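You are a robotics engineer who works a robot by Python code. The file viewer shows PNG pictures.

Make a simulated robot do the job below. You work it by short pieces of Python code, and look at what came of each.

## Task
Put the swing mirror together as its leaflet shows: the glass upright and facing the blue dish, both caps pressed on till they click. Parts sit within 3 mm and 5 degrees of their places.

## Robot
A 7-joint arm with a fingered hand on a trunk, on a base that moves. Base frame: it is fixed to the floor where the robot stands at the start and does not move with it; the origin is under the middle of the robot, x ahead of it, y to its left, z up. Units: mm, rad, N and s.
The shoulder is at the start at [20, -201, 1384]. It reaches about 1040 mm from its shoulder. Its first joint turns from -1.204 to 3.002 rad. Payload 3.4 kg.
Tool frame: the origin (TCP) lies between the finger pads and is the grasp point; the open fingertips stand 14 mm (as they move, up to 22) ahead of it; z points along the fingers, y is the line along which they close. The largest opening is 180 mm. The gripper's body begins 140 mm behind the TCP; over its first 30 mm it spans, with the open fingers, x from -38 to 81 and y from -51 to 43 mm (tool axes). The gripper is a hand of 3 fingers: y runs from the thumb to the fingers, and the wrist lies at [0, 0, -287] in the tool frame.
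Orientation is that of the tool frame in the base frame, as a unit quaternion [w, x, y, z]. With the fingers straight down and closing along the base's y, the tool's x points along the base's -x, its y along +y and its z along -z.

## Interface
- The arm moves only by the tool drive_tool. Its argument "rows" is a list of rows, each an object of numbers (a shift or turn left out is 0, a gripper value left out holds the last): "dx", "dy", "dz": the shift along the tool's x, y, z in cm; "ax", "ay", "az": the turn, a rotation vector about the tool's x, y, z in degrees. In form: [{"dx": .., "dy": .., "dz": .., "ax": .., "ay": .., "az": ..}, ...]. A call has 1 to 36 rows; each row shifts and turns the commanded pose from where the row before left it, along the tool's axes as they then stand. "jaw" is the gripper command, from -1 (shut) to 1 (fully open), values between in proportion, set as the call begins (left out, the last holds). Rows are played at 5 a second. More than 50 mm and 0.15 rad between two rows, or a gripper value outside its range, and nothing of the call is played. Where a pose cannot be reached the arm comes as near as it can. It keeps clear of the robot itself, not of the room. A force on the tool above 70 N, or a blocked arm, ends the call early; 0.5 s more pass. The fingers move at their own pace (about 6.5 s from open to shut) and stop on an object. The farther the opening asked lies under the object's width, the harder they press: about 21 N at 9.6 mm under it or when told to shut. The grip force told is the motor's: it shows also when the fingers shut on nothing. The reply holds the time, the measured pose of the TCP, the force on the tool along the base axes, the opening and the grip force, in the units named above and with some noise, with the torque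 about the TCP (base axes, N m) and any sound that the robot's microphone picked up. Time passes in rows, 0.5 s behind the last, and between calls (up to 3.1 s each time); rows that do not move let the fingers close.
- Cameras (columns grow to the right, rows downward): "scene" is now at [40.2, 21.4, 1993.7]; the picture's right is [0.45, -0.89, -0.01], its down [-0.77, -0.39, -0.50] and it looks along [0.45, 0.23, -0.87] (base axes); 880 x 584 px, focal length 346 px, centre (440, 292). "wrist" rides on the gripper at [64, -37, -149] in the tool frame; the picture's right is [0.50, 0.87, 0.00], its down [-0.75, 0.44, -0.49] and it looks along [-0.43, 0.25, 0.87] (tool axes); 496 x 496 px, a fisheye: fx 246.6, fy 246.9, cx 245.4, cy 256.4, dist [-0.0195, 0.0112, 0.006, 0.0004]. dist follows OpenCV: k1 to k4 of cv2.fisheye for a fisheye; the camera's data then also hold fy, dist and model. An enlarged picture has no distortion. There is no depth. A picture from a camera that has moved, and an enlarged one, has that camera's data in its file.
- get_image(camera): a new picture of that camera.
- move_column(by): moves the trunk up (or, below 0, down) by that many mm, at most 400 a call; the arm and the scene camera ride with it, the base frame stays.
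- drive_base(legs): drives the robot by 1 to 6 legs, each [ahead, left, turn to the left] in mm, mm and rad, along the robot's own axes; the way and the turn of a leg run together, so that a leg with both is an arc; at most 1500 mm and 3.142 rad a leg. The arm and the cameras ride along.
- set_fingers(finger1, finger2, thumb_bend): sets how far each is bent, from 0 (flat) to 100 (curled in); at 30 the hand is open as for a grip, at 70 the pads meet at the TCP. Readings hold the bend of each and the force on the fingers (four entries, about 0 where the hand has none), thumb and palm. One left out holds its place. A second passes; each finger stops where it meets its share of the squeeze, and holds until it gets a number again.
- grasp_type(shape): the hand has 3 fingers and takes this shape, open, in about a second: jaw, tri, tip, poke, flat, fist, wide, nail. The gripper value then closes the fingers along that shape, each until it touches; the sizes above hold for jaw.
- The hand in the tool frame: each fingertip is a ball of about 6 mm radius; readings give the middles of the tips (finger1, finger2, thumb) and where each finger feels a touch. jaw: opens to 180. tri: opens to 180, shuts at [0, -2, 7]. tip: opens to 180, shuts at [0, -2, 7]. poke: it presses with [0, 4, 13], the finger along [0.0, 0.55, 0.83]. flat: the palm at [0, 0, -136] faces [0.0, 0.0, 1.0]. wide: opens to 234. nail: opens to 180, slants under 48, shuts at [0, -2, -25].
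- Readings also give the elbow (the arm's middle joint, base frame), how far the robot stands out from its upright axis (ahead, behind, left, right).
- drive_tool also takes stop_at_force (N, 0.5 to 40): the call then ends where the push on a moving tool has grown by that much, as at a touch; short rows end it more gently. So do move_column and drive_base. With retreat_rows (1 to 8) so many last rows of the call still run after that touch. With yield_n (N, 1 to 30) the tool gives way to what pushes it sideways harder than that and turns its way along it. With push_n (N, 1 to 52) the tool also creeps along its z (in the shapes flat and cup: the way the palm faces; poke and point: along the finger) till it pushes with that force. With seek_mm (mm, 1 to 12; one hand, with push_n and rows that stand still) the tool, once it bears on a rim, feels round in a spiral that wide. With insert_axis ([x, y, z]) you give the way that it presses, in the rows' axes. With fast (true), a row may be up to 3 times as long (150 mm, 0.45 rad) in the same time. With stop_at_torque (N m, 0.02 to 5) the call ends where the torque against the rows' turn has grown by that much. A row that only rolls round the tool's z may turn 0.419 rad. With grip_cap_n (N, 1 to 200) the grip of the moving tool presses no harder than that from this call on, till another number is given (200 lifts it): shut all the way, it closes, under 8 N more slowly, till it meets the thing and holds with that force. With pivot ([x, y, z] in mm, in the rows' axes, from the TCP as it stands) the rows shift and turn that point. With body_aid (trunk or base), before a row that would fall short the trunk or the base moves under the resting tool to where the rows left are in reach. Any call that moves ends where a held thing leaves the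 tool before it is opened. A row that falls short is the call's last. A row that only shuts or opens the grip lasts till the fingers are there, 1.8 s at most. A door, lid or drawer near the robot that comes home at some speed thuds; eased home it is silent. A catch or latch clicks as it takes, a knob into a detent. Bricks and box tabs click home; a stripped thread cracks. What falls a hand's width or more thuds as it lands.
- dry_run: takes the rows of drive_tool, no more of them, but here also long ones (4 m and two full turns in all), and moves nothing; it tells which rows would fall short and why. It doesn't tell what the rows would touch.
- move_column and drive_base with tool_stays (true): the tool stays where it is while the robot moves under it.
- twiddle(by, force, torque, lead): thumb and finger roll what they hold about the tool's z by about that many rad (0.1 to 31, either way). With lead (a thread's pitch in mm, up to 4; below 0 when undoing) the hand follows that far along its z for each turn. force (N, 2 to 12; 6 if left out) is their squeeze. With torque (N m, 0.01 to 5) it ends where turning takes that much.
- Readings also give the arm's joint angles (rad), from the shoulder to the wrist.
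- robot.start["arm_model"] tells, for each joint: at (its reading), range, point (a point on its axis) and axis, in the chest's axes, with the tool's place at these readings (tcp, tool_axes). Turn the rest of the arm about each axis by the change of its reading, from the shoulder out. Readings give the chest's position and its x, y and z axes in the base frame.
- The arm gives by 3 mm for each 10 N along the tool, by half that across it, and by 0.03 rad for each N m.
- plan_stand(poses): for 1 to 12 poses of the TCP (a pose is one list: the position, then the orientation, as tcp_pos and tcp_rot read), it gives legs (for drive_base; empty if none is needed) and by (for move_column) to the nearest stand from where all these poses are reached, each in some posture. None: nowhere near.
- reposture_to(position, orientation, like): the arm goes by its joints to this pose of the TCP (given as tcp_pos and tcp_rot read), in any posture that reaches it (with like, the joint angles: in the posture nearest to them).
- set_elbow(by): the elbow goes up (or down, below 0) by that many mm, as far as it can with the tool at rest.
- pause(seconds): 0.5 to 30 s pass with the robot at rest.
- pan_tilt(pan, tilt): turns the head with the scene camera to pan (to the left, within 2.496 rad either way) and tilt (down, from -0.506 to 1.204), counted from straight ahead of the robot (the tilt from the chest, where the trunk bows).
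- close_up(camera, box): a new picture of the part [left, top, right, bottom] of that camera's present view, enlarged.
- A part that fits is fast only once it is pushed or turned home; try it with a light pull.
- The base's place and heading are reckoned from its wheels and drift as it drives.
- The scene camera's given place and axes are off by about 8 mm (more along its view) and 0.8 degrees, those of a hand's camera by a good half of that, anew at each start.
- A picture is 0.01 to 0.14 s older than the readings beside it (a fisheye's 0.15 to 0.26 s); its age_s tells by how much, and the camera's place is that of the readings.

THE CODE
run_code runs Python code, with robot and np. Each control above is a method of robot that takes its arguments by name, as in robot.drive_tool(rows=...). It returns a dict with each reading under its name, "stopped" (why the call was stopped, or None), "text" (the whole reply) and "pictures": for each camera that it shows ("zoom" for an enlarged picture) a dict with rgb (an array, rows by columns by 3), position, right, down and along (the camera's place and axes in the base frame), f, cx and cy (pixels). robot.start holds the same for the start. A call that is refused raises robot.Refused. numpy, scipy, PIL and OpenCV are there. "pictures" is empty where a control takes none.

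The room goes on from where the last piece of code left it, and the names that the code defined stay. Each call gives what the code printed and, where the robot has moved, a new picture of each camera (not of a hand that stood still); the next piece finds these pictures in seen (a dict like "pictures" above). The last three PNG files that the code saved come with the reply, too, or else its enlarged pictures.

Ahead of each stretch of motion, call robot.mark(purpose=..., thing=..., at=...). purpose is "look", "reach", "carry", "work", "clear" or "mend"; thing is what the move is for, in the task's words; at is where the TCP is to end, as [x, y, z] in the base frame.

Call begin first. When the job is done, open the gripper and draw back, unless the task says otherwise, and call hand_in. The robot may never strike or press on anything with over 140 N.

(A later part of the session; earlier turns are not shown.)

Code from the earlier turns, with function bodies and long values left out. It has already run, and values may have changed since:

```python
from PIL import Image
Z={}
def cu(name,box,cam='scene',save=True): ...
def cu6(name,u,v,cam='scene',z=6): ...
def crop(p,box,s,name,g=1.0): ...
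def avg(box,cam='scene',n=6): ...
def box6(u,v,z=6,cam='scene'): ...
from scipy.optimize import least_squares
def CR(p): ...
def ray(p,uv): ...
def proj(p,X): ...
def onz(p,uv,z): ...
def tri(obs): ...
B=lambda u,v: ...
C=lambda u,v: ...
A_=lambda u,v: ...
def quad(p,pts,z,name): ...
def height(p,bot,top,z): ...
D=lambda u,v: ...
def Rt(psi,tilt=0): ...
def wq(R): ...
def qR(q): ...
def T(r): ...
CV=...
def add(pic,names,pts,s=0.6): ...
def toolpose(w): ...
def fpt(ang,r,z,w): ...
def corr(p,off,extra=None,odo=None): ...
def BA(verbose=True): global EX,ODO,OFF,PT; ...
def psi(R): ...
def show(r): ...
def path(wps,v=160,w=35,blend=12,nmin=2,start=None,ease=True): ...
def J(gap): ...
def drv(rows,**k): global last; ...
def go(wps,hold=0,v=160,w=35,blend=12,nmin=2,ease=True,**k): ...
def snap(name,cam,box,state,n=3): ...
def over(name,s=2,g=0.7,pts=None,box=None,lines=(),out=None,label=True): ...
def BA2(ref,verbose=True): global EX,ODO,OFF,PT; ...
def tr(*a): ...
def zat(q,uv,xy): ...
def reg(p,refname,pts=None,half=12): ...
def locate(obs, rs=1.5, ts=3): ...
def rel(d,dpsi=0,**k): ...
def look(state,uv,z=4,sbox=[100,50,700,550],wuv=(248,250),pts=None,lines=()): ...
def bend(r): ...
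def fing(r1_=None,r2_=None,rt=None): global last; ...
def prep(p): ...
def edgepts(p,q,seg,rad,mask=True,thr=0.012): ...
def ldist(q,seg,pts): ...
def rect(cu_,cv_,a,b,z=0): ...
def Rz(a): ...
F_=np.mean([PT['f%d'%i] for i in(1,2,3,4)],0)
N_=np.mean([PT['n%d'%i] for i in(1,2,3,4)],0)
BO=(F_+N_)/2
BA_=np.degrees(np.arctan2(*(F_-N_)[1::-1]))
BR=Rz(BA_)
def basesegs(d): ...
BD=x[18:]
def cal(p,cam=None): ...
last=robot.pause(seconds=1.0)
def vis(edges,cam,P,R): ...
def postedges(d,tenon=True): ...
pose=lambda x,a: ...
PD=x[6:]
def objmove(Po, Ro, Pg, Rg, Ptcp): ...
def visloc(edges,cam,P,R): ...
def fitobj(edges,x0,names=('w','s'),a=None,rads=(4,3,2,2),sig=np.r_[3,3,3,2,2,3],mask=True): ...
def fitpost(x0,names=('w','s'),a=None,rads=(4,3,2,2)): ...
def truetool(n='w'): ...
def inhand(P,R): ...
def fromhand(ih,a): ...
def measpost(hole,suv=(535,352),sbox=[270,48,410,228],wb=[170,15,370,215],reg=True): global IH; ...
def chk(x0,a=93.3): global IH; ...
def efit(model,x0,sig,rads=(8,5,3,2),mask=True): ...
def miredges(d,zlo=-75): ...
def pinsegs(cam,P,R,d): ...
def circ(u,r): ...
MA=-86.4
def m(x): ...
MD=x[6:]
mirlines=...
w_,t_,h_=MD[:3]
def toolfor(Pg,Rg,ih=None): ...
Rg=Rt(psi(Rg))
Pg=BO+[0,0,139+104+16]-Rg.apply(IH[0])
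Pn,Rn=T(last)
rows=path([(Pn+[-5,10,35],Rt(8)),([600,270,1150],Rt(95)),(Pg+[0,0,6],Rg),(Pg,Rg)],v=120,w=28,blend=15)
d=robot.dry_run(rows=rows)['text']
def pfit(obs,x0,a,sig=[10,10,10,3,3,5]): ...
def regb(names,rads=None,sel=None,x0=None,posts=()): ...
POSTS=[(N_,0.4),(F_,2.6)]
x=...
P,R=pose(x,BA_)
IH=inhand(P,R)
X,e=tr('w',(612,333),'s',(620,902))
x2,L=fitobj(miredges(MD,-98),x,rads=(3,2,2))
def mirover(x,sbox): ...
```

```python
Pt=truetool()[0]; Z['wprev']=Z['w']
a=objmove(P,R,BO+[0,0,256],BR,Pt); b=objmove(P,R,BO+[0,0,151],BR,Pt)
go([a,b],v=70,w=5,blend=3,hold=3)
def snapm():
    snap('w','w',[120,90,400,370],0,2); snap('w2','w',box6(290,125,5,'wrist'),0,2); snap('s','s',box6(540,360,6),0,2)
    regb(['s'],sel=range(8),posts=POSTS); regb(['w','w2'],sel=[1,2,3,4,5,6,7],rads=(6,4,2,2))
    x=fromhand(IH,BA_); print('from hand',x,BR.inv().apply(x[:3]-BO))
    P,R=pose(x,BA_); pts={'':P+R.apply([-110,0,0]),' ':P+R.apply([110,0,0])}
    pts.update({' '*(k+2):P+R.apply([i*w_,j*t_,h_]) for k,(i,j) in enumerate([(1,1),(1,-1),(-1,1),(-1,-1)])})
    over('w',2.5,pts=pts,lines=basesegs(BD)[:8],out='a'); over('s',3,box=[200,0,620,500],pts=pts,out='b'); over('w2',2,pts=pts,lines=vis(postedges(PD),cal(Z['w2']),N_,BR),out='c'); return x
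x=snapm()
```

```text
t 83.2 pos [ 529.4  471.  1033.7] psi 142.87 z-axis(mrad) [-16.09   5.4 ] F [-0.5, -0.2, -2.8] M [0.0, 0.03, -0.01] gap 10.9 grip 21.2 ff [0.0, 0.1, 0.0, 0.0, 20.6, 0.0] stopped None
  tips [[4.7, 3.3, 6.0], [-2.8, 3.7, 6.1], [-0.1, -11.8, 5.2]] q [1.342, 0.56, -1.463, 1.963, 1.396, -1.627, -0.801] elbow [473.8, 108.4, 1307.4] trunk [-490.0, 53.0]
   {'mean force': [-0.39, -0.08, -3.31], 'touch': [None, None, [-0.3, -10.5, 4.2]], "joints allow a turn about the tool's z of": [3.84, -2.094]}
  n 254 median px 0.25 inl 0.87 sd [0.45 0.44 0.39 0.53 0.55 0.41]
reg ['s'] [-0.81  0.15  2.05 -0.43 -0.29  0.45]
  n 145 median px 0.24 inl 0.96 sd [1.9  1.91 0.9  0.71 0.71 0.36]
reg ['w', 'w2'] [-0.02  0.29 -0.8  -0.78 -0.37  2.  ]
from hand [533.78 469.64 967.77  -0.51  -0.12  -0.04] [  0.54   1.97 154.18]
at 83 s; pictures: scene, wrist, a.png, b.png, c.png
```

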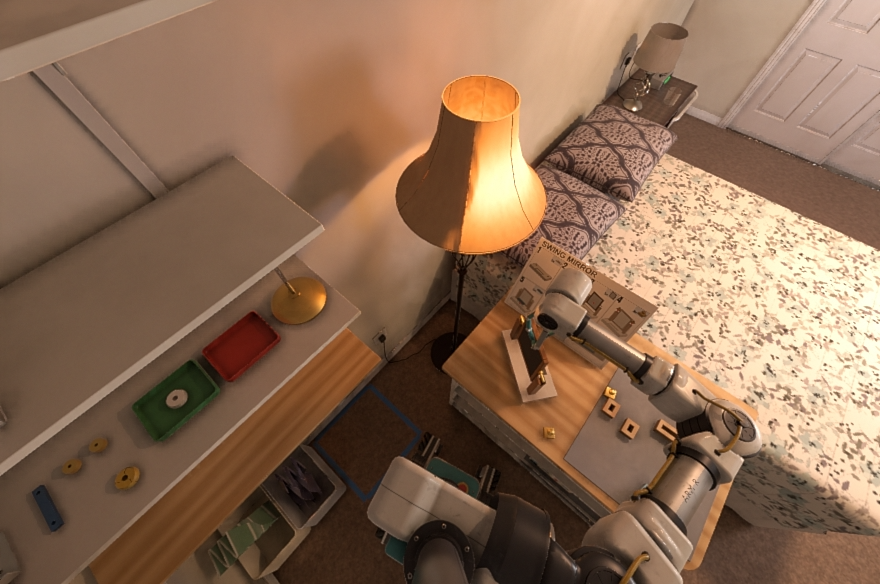

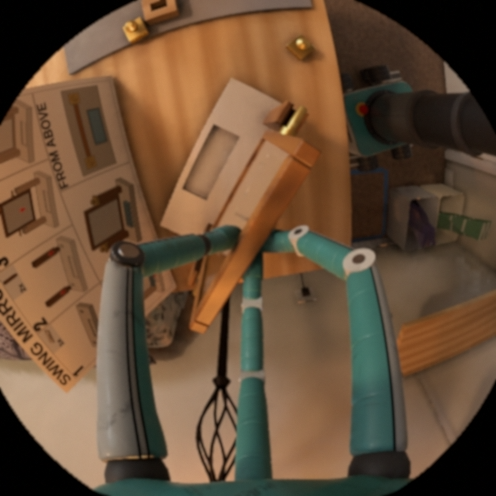

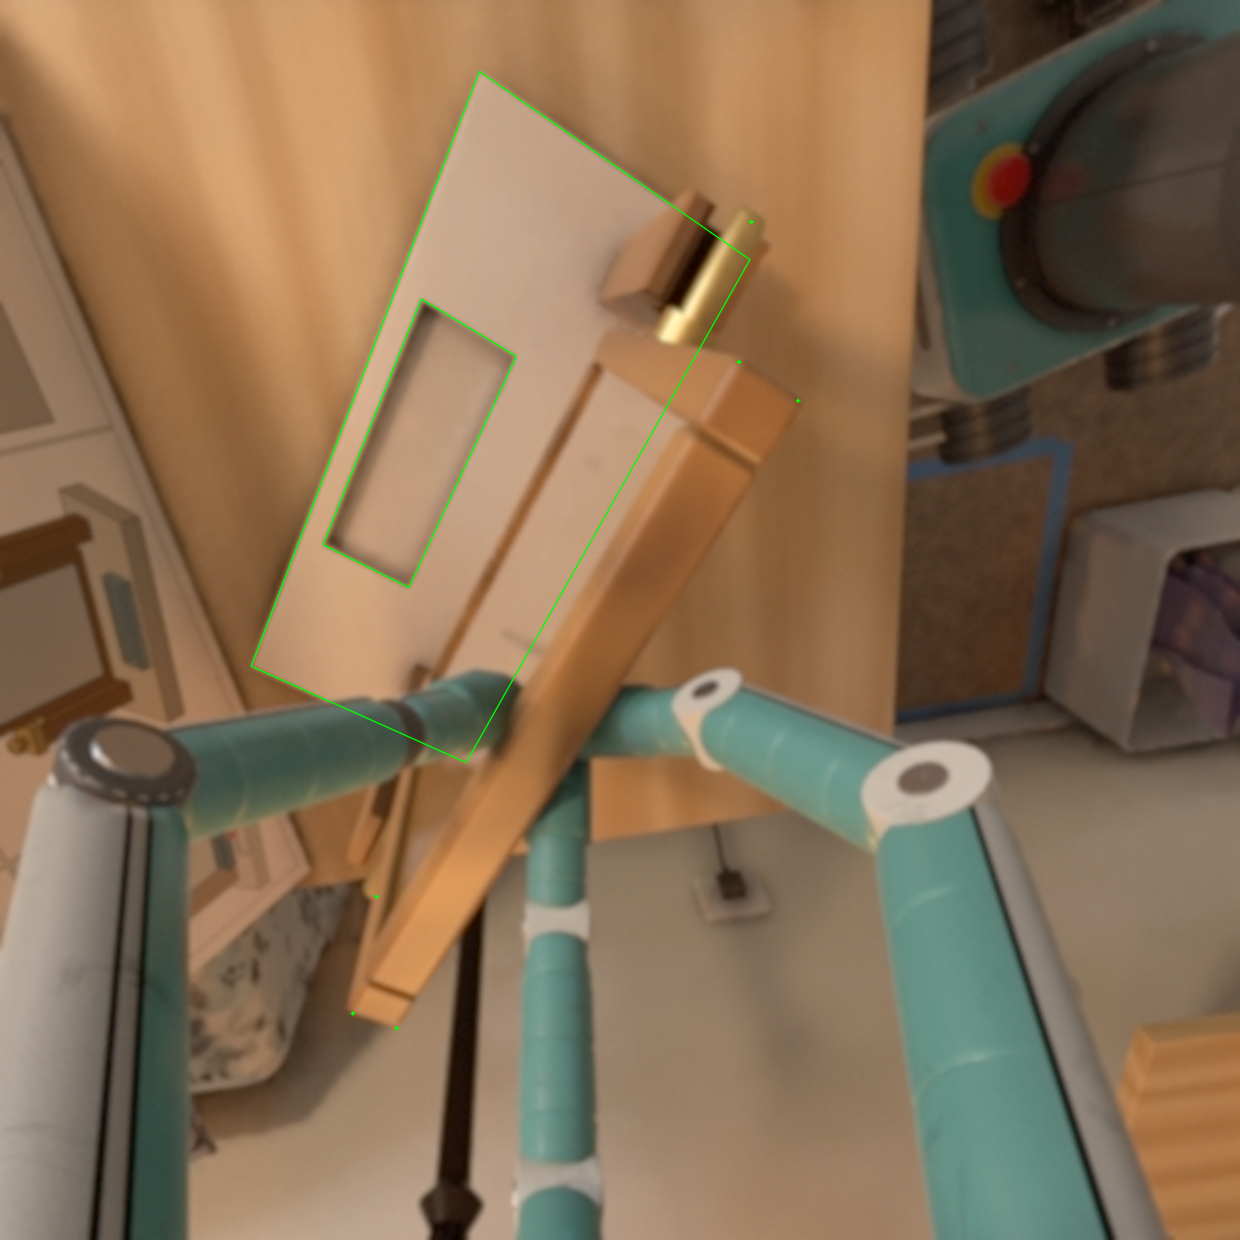

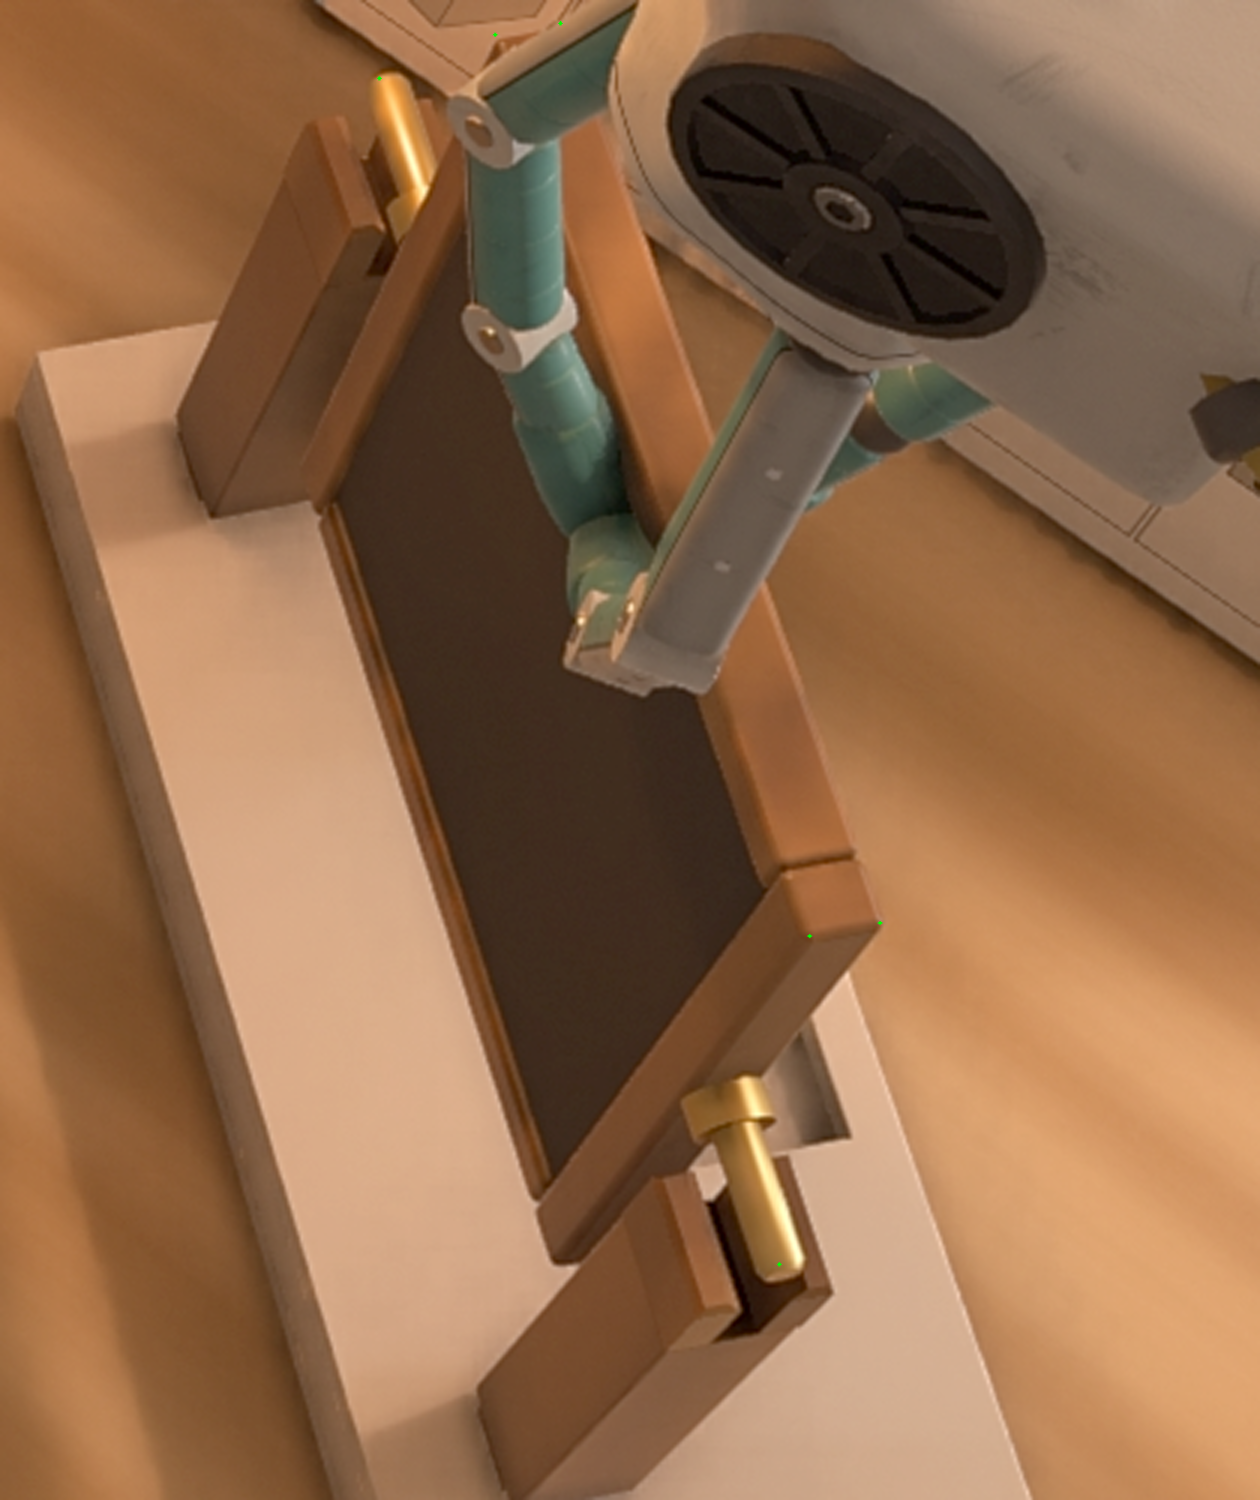

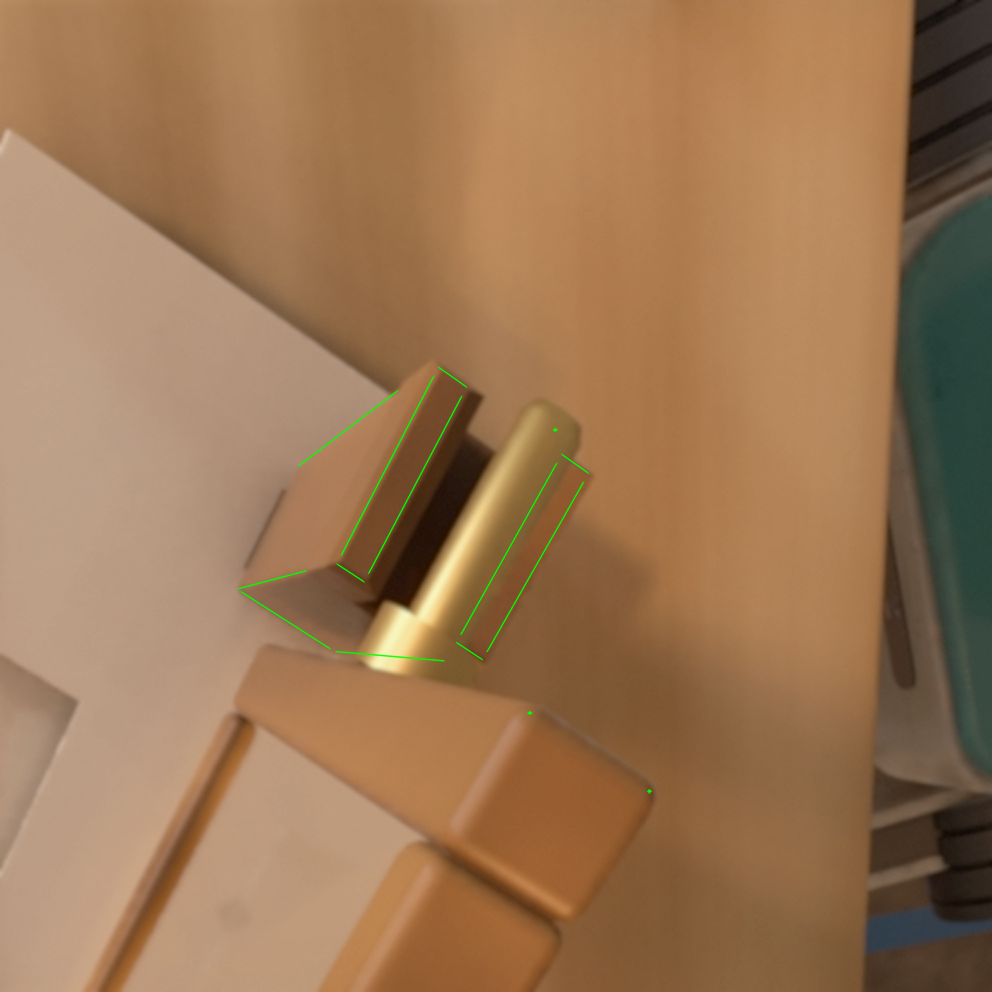

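```python
Pn,Rn=T(last); d=BR.apply([-0.3,-1.4,0])
go([(Pn+d+[0,0,-5],None),(Pn+d+[0,0,-39],None)],v=20,blend=1,ease=False,stop_at_force=4)
x=snapm()
```

```text
t 85.8 pos [531.1 469.3 999.6] psi 142.97 z-axis(mrad) [-19.66   8.08] F [-0.1, -0.2, -2.5] M [0.01, 0.01, 0.01] gap 11.4 grip 20.8 ff [0.0, 0.0, 0.0, 0.0, 21.6, 0.1] stopped stopped in row 10: the force on the tool changed by as much as was asked; the commanded pose now lies on the row's line, as far along as the tool got
  tips [[4.7, 3.3, 6.0], [-2.8, 3.7, 6.1], [0.5, -11.6, 5.4]] q [1.292, 0.562, -1.491, 1.944, 1.339, -1.585, -0.819] elbow [472.9, 108.6, 1290.9] trunk [-488.0, 54.0]
   {'touch': [None, None, [-0.5, -9.7, 4.1]], "joints allow a turn about the tool's z of": [4.014, -2.094], 'stopped in row 10': "the force on the tool changed by as much as was asked; the commanded pose now lies on the row's line, as far along as the tool got"}
  n 256 median px 0.26 inl 0.91 sd [0.45 0.42 0.37 0.51 0.56 0.42]
reg ['s'] [-1.19  0.01  2.06 -0.39  0.14  0.  ]
  n 162 median px 0.24 inl 0.96 sd [1.87 1.87 0.77 0.64 0.64 0.28]
reg ['w', 'w2'] [ 0.97 -0.51  0.06  0.97  0.25  1.47]
from hand [534.35 466.97 934.49  -0.37  -0.01   0.  ] [ -1.32  -0.03 120.9 ]
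at 86 s; pictures: scene, wrist, a.png, b.png, c.png
```

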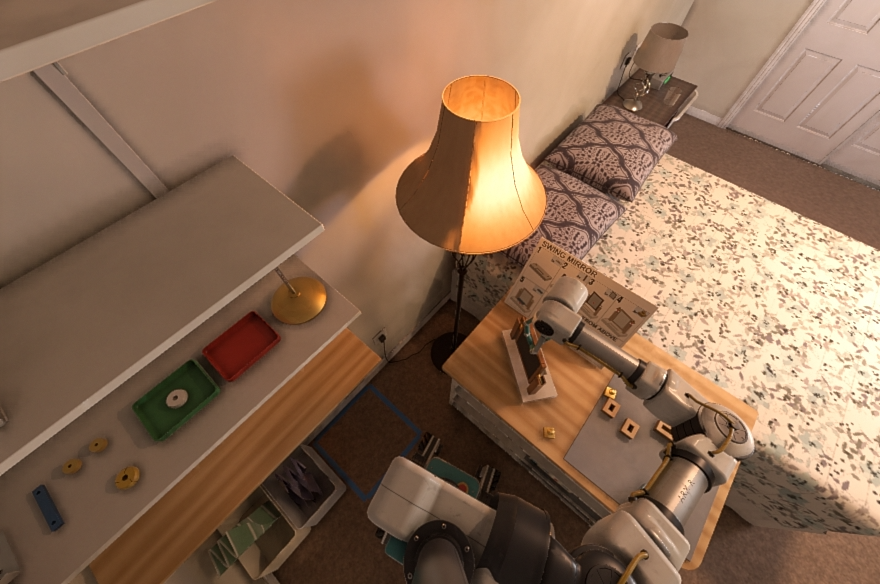

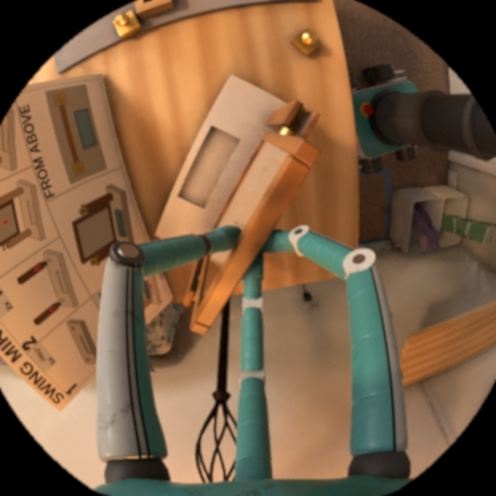

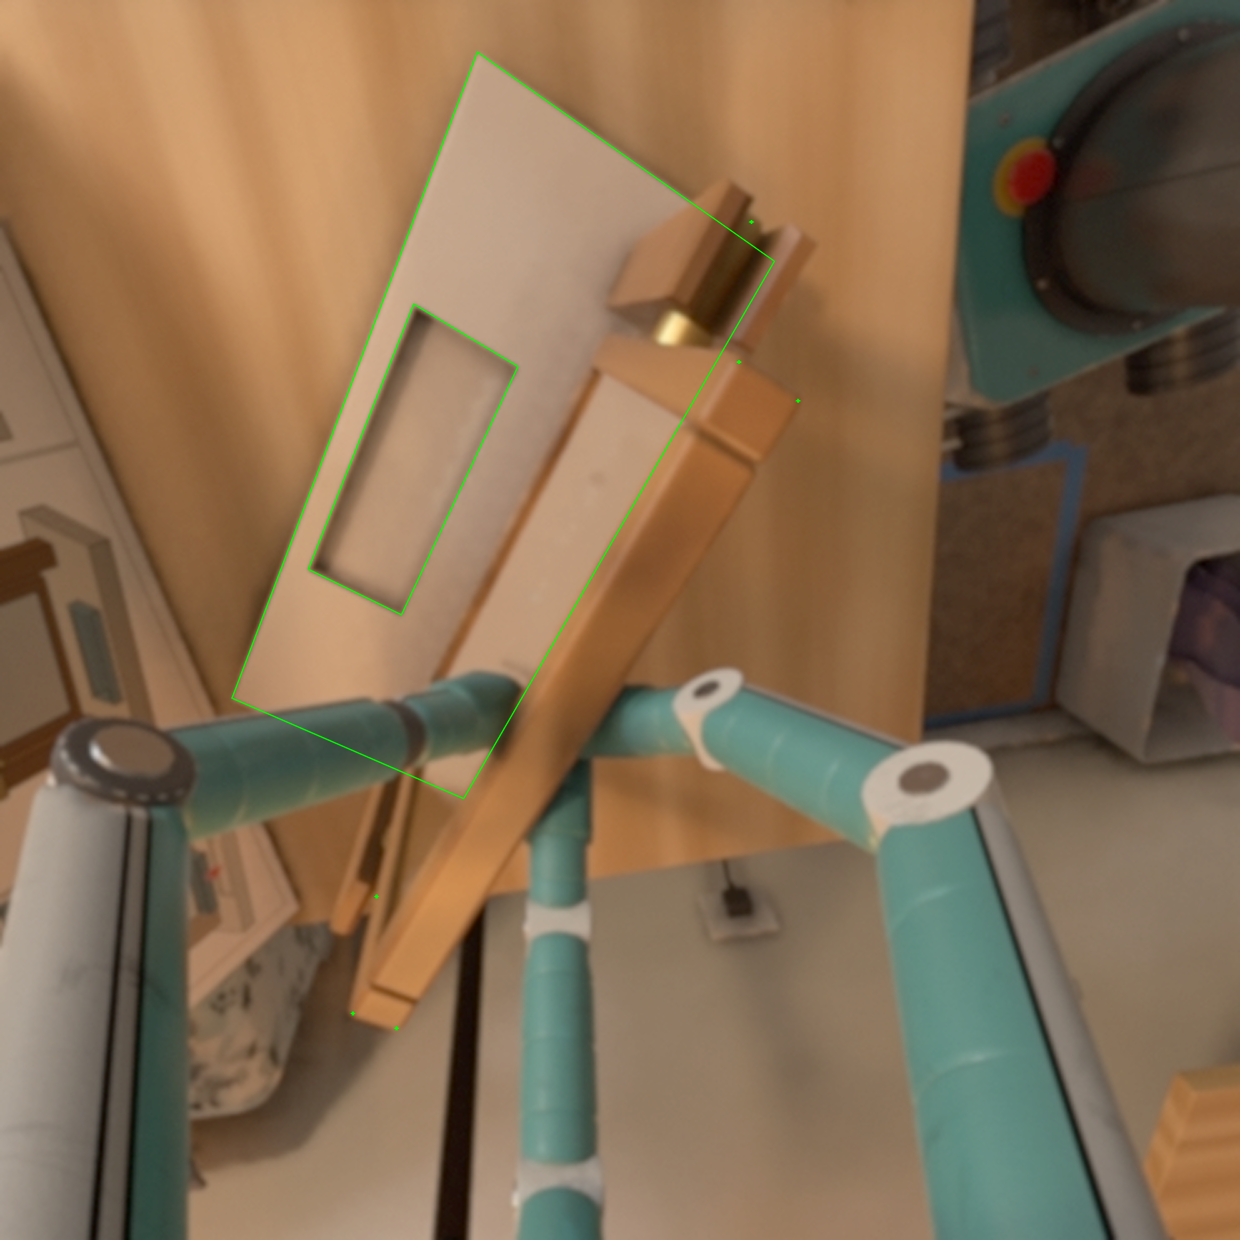

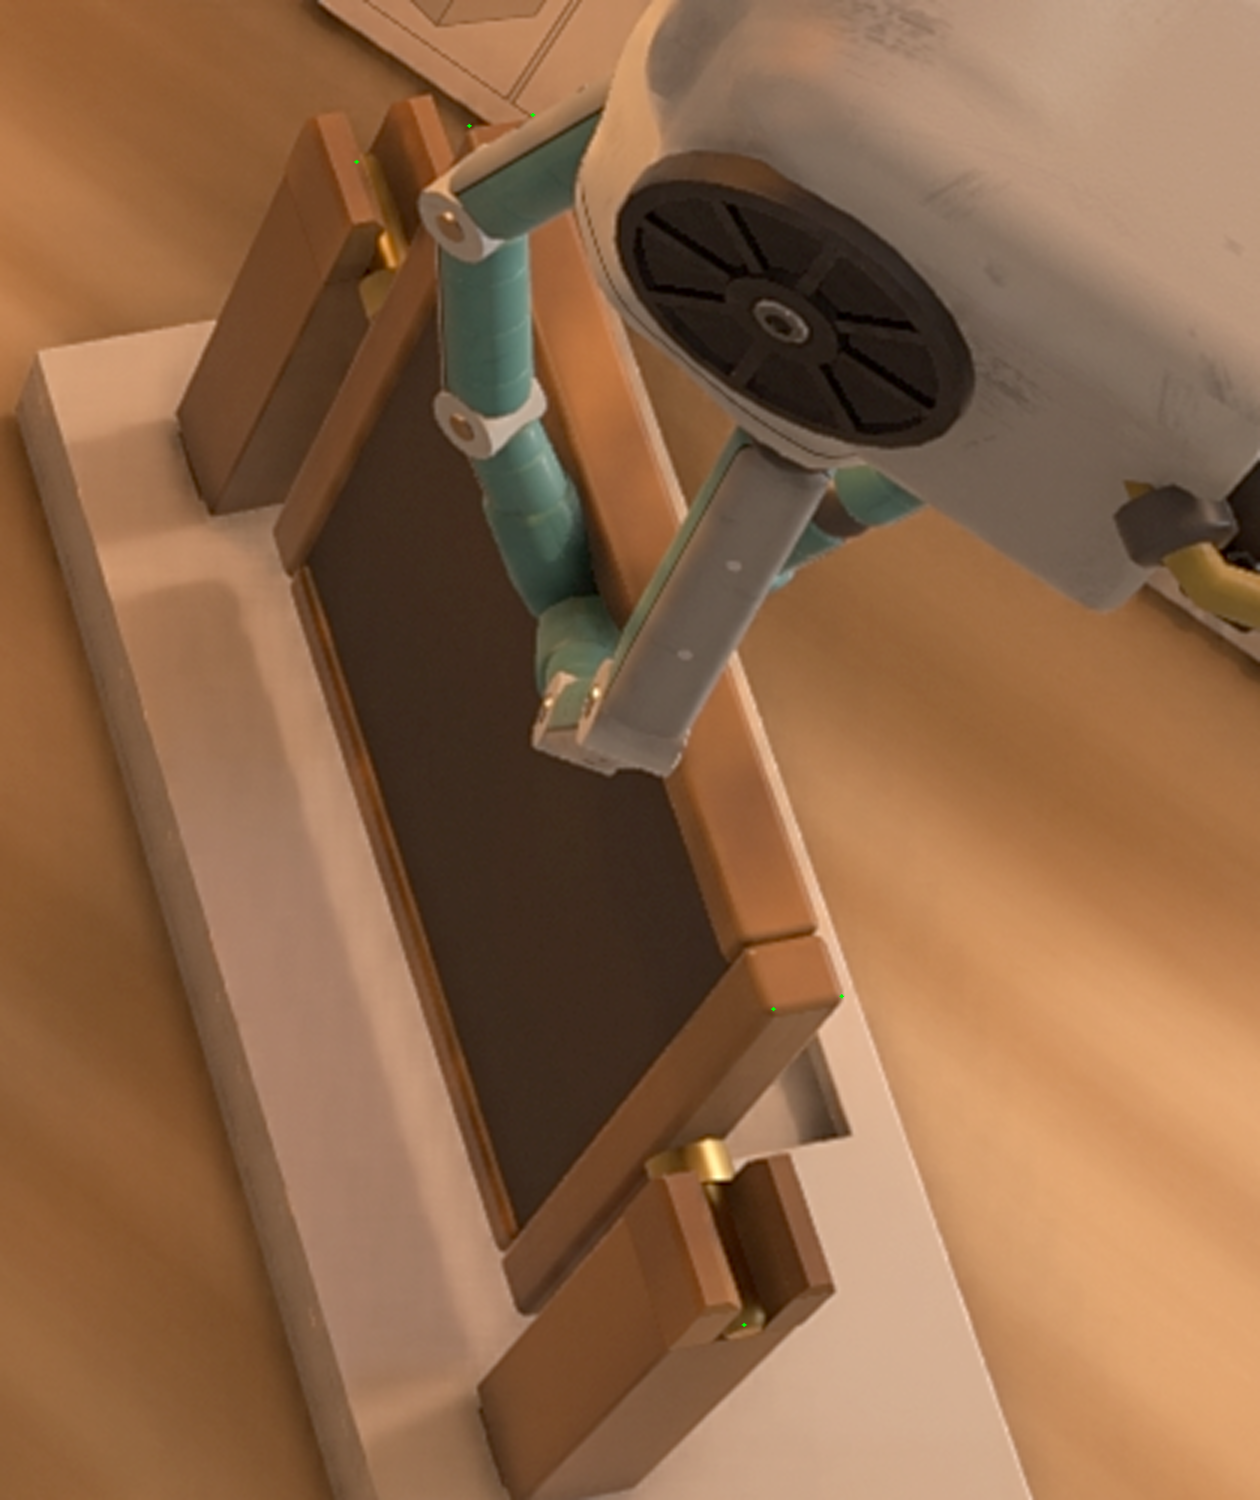

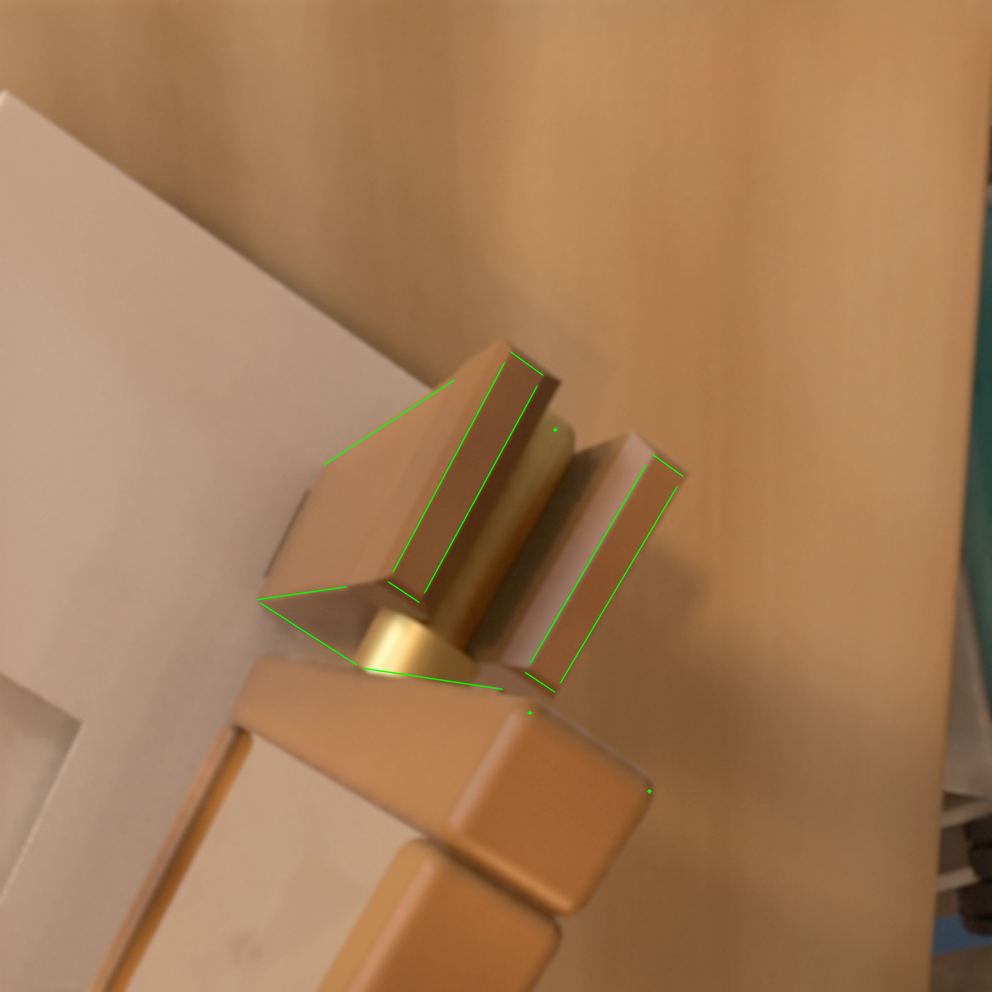

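```python
snap('wc','w',box6(307,45,6,'wrist'),0,3); snap('sc','s',box6(580,410),0,3)
Z['sc']['q']=corr(Z['sc'],OFF['s'],np.array([0,0,0,0,0,0.3]))
def capedges(d):
    a,hh=d[:2]; E=[]
    for i in(1,-1):
        E.append(((i*a,-a+1,0),(i*a,a-1,0),[(0,0,1)])); E.append(((-a+1,i*a,0),(a-1,i*a,0),[(0,0,1)]))
    return E
def hc(r,z): a=np.linspace(0,2*np.pi,37); return np.c_[r*np.cos(a),r*np.sin(a),np.full(37,z)]
def caplines(x,a):
    P,R=pose(x,a); return [P+R.apply(s) for s in rect(0,0,15.5,15.5)+rect(0,0,15.5,15.5,-17)+[hc(4,18),hc(9.7,13)]]
xc=np.r_[418.6,264.1,802.3,0,0,0]
Image.fromarray(np.hstack([over('wc',4,box=[140,180,340,380],lines=caplines(xc,37.7)),over('sc',8,box=[205,375,305,475],lines=caplines(xc,37.7))])).save('a.png')
p=avg(box6(472,222,8),n=6); crop(p,[380,230,500,330],8,'b',0.6)
Image.fromarray(np.hstack([over('w0c',4,box=[40,170,240,370],g=0.7) if Z['w0c'].setdefault('cam','w') else 0, over('wcap1',5,box=[140,270,300,430])])).save('c.png')
```

```text
at 86 s; pictures: a.png, b.png, c.png
```

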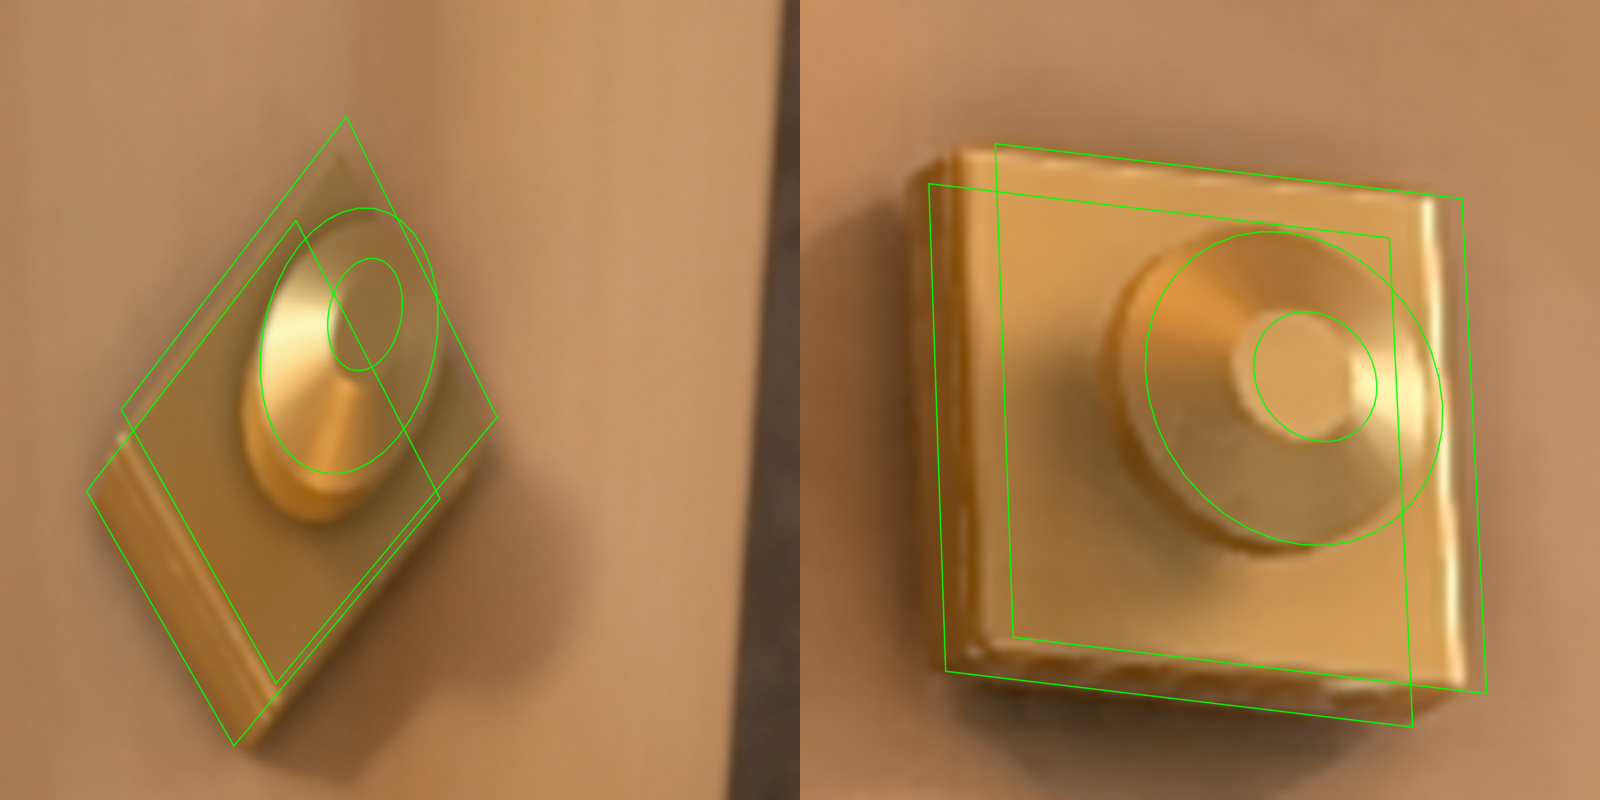

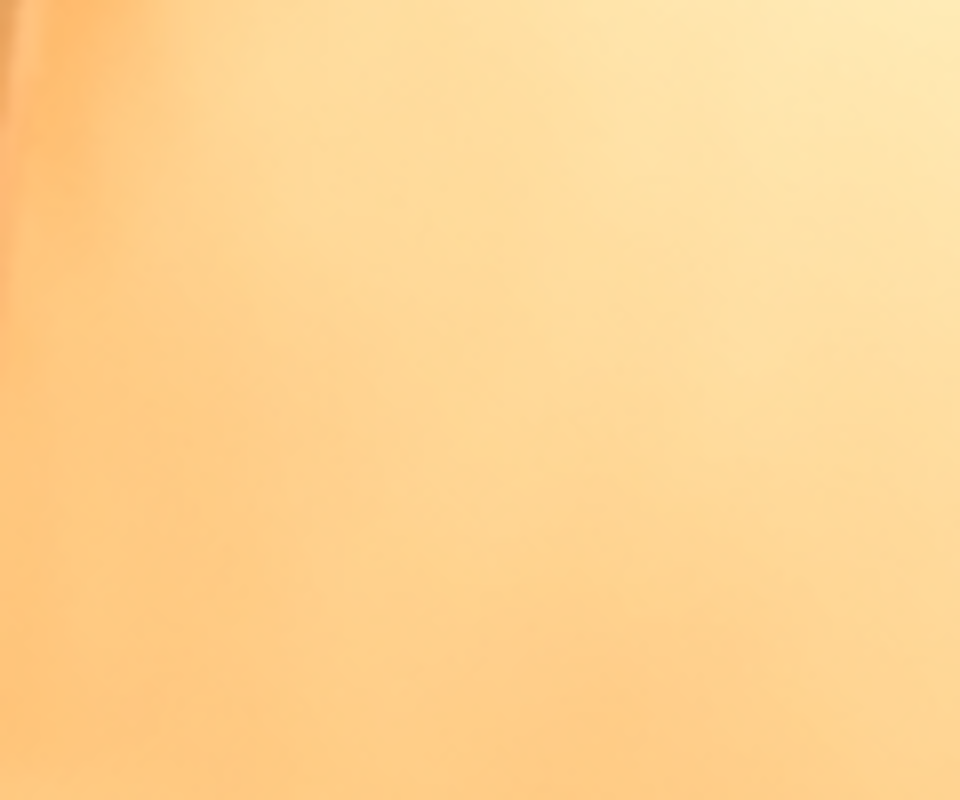

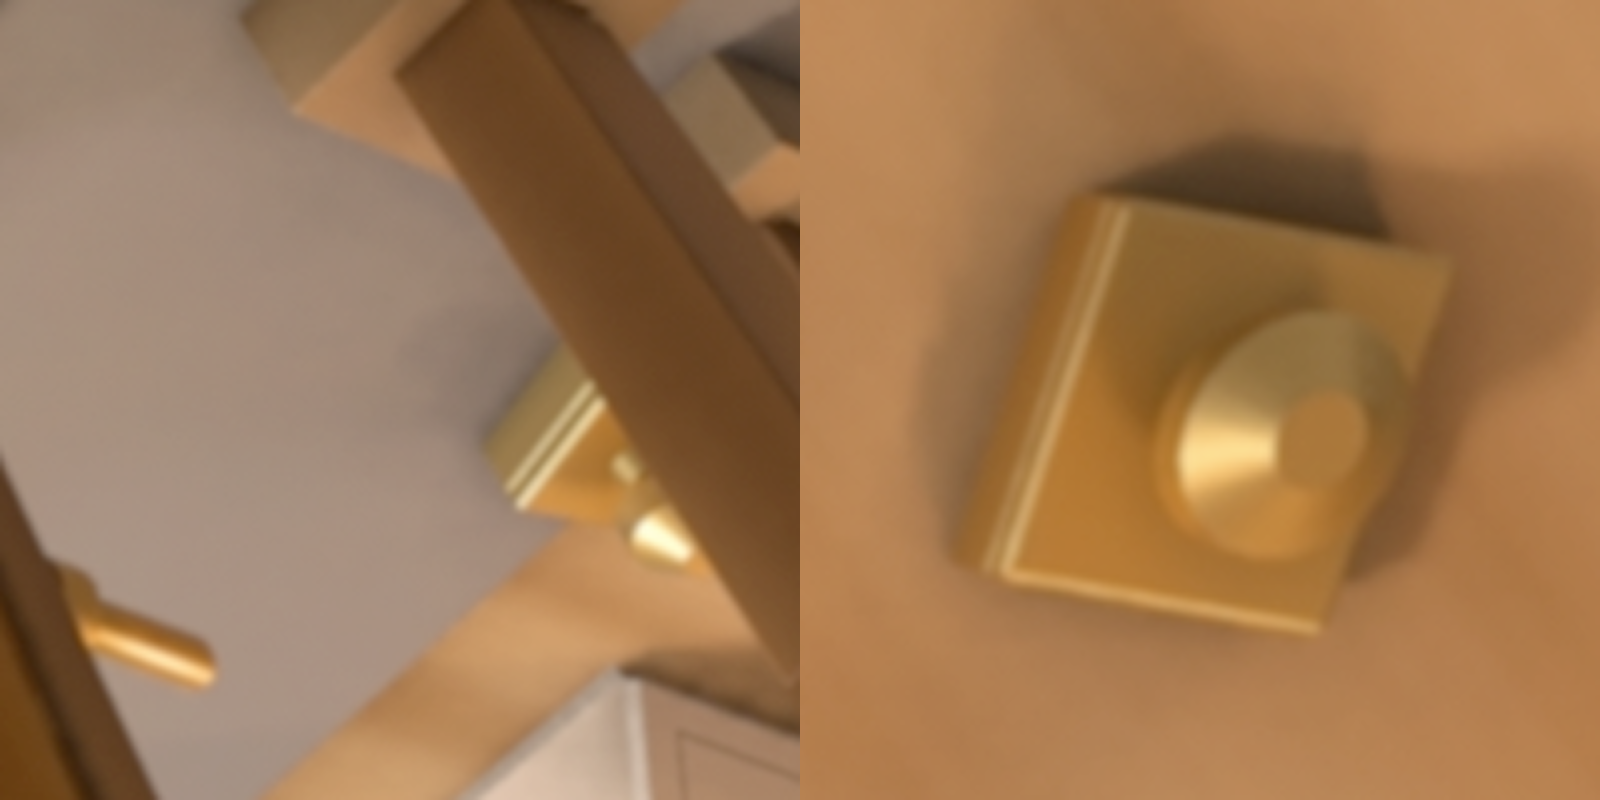

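```python
robot.mark(purpose='clear',thing='mirror',at=[531,469,1045])
drv([{'dz':0.15,'dx':-0.07}]+[{'dz':0}]*5,jaw=J(42))
if last['finger_gap']>34 and max(last['finger forces'])<1:
    Pn,Rn=T(last)
    rows=path([(Pn+[0,0,52],Rt(143)),([424,274,1042],Rt(156)),([418.6,264.1,1000],Rt(157.7)),([418.6,264.1,838],None)],v=150,blend=7)
    d=robot.dry_run(rows=rows)['text']; print(len(rows),d)
    if d.startswith('every'):
        robot.mark(purpose='reach',thing='first cap',at=[419,264,812])
        drv(rows+[{'dz':0}]*2)
        snap('w','w',box6(250,240,4,'wrist'),0,2); snap('s','s',box6(555,425),0,2); snap('sb','s',box6(540,360),0,2)
        xs=regb(['sb'],sel=range(8),posts=POSTS); Z['s']['q']=corr(Z['s'],OFF['s'],xs)
        xc=np.r_[418.6,264.1,799.5,0,0,0]
        Image.fromarray(np.hstack([over('w',2,lines=caplines(xc,37.7)[:4]),over('s',4,box=[290,200,538,448],lines=caplines(xc,37.7)[:4])])).save('a.png')
        xm=np.r_[BO+[0,0,119],0,0,0]; P,R=pose(xm,BA_)
        over('sb',3,box=[200,0,620,500],lines=vis(miredges(MD,-100),cal(Z['sb']),P,R),out='b')
```

```text
t 87.4 pos [529.4 470.6 997.8] psi 142.97 z-axis(mrad) [-16.09   5.39] F [0.0, 0.7, -0.7] M [0.0, 0.01, 0.01] gap 41.9 grip 0.0 ff [0.0, 0.0, 0.0, 0.1, 0.0, 0.0] stopped None
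  tips [[24.1, 13.4, 6.7], [-23.5, 13.7, 7.1], [0.3, -27.1, 7.4]] q [1.29, 0.56, -1.492, 1.943, 1.335, -1.585, -0.819] elbow [472.9, 108.6, 1290.9] trunk [-488.0, 54.0]
   {'mean force': [0.13, -0.2, 0.54], "joints allow a turn about the tool's z of": [4.014, -2.094]}
19 would fall short: row 11 (row 11: joint 4 at its end (1 is at the shoulder); short by 22.0 mm and 0.017 rad; another posture of the arm reaches the last pose; with body_aid the robot looks for a place from which the rows are in reach)
fingertips at the last pose, as now bent (base frame): [[398.0, 247.0, 830.0], [415.0, 291.0, 830.0], [444.0, 254.0, 830.0]]
at 87 s; pictures: scene, wrist
```

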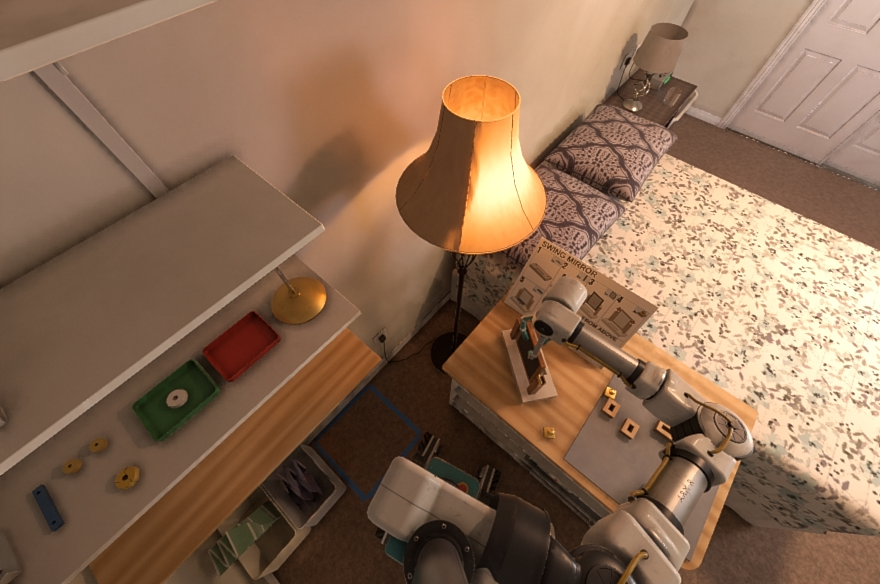

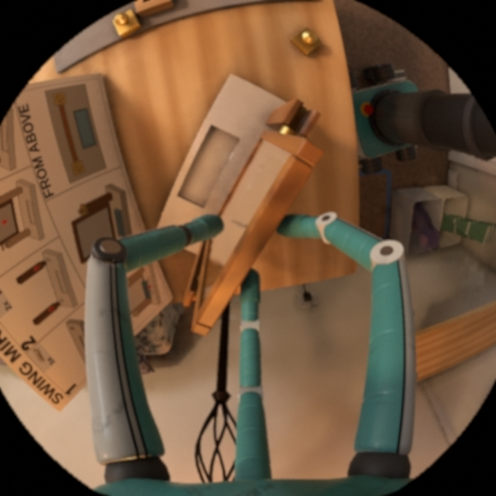

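```python
Pn,Rn=T(last)
rows=path([(Pn+[0,0,52],Rt(143)),([505,345,1045],Rt(150)),([470,268,965],Rt(156)),([420,264.1,868],Rt(157.7)),([418.6,264.1,838],None)],v=150,blend=8)
d=robot.dry_run(rows=rows)['text']; print(len(rows),d)
if d.startswith('every'):
    robot.mark(purpose='reach',thing='first cap',at=[419,264,812])
    drv(rows+[{'dz':0}]*2)
    snap('w','w',box6(250,240,4,'wrist'),0,2); snap('s','s',box6(555,425),0,2); snap('sb','s',box6(540,360),0,2)
    xs=regb(['sb'],sel=range(8),posts=POSTS); Z['s']['q']=corr(Z['s'],OFF['s'],xs)
    xc=np.r_[418.6,264.1,799.5,0,0,0]
    Image.fromarray(np.hstack([over('w',2,lines=caplines(xc,37.7)[:4]),over('s',4,box=[290,200,538,448],lines=caplines(xc,37.7)[:4])])).save('a.png')
    xm=np.r_[BO+[0,0,119],0,0,0]; P,R=pose(xm,BA_)
    over('sb',3,box=[200,0,620,500],lines=vis(miredges(MD,-100),cal(Z['sb']),P,R),out='b')
```

```text
17 every row is in reach
fingertips at the last pose, as now bent (base frame): [[398.0, 247.0, 831.0], [415.0, 291.0, 831.0], [444.0, 254.0, 830.0]]
t 91.7 pos [418.7 263.7 838.4] psi 157.73 z-axis(mrad) [-5.01  3.87] F [-0.3, 0.2, -0.3] M [0.01, -0.01, 0.02] gap 42.5 grip 0.0 ff [0.0, 0.1, 0.1, 0.0, 0.1, 0.0] stopped None
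  tips [[24.1, 13.4, 6.7], [-24.3, 14.0, 7.1], [0.3, -27.1, 7.4]] q [0.92, 1.054, -1.705, 2.288, 0.841, -1.292, -1.082] elbow [357.0, -74.3, 1247.5] trunk [-488.0, 54.0]
   {'mean force': [-0.3, 0.29, -0.02], "joints allow a turn about the tool's z of": [5.061, -2.094]}
  n 273 median px 0.25 inl 0.92 sd [0.45 0.41 0.37 0.49 0.54 0.41]
reg ['sb'] [-0.84  0.24  1.99 -0.14 -0.18  0.  ]
at 92 s; pictures: scene, wrist, a.png, b.png
```

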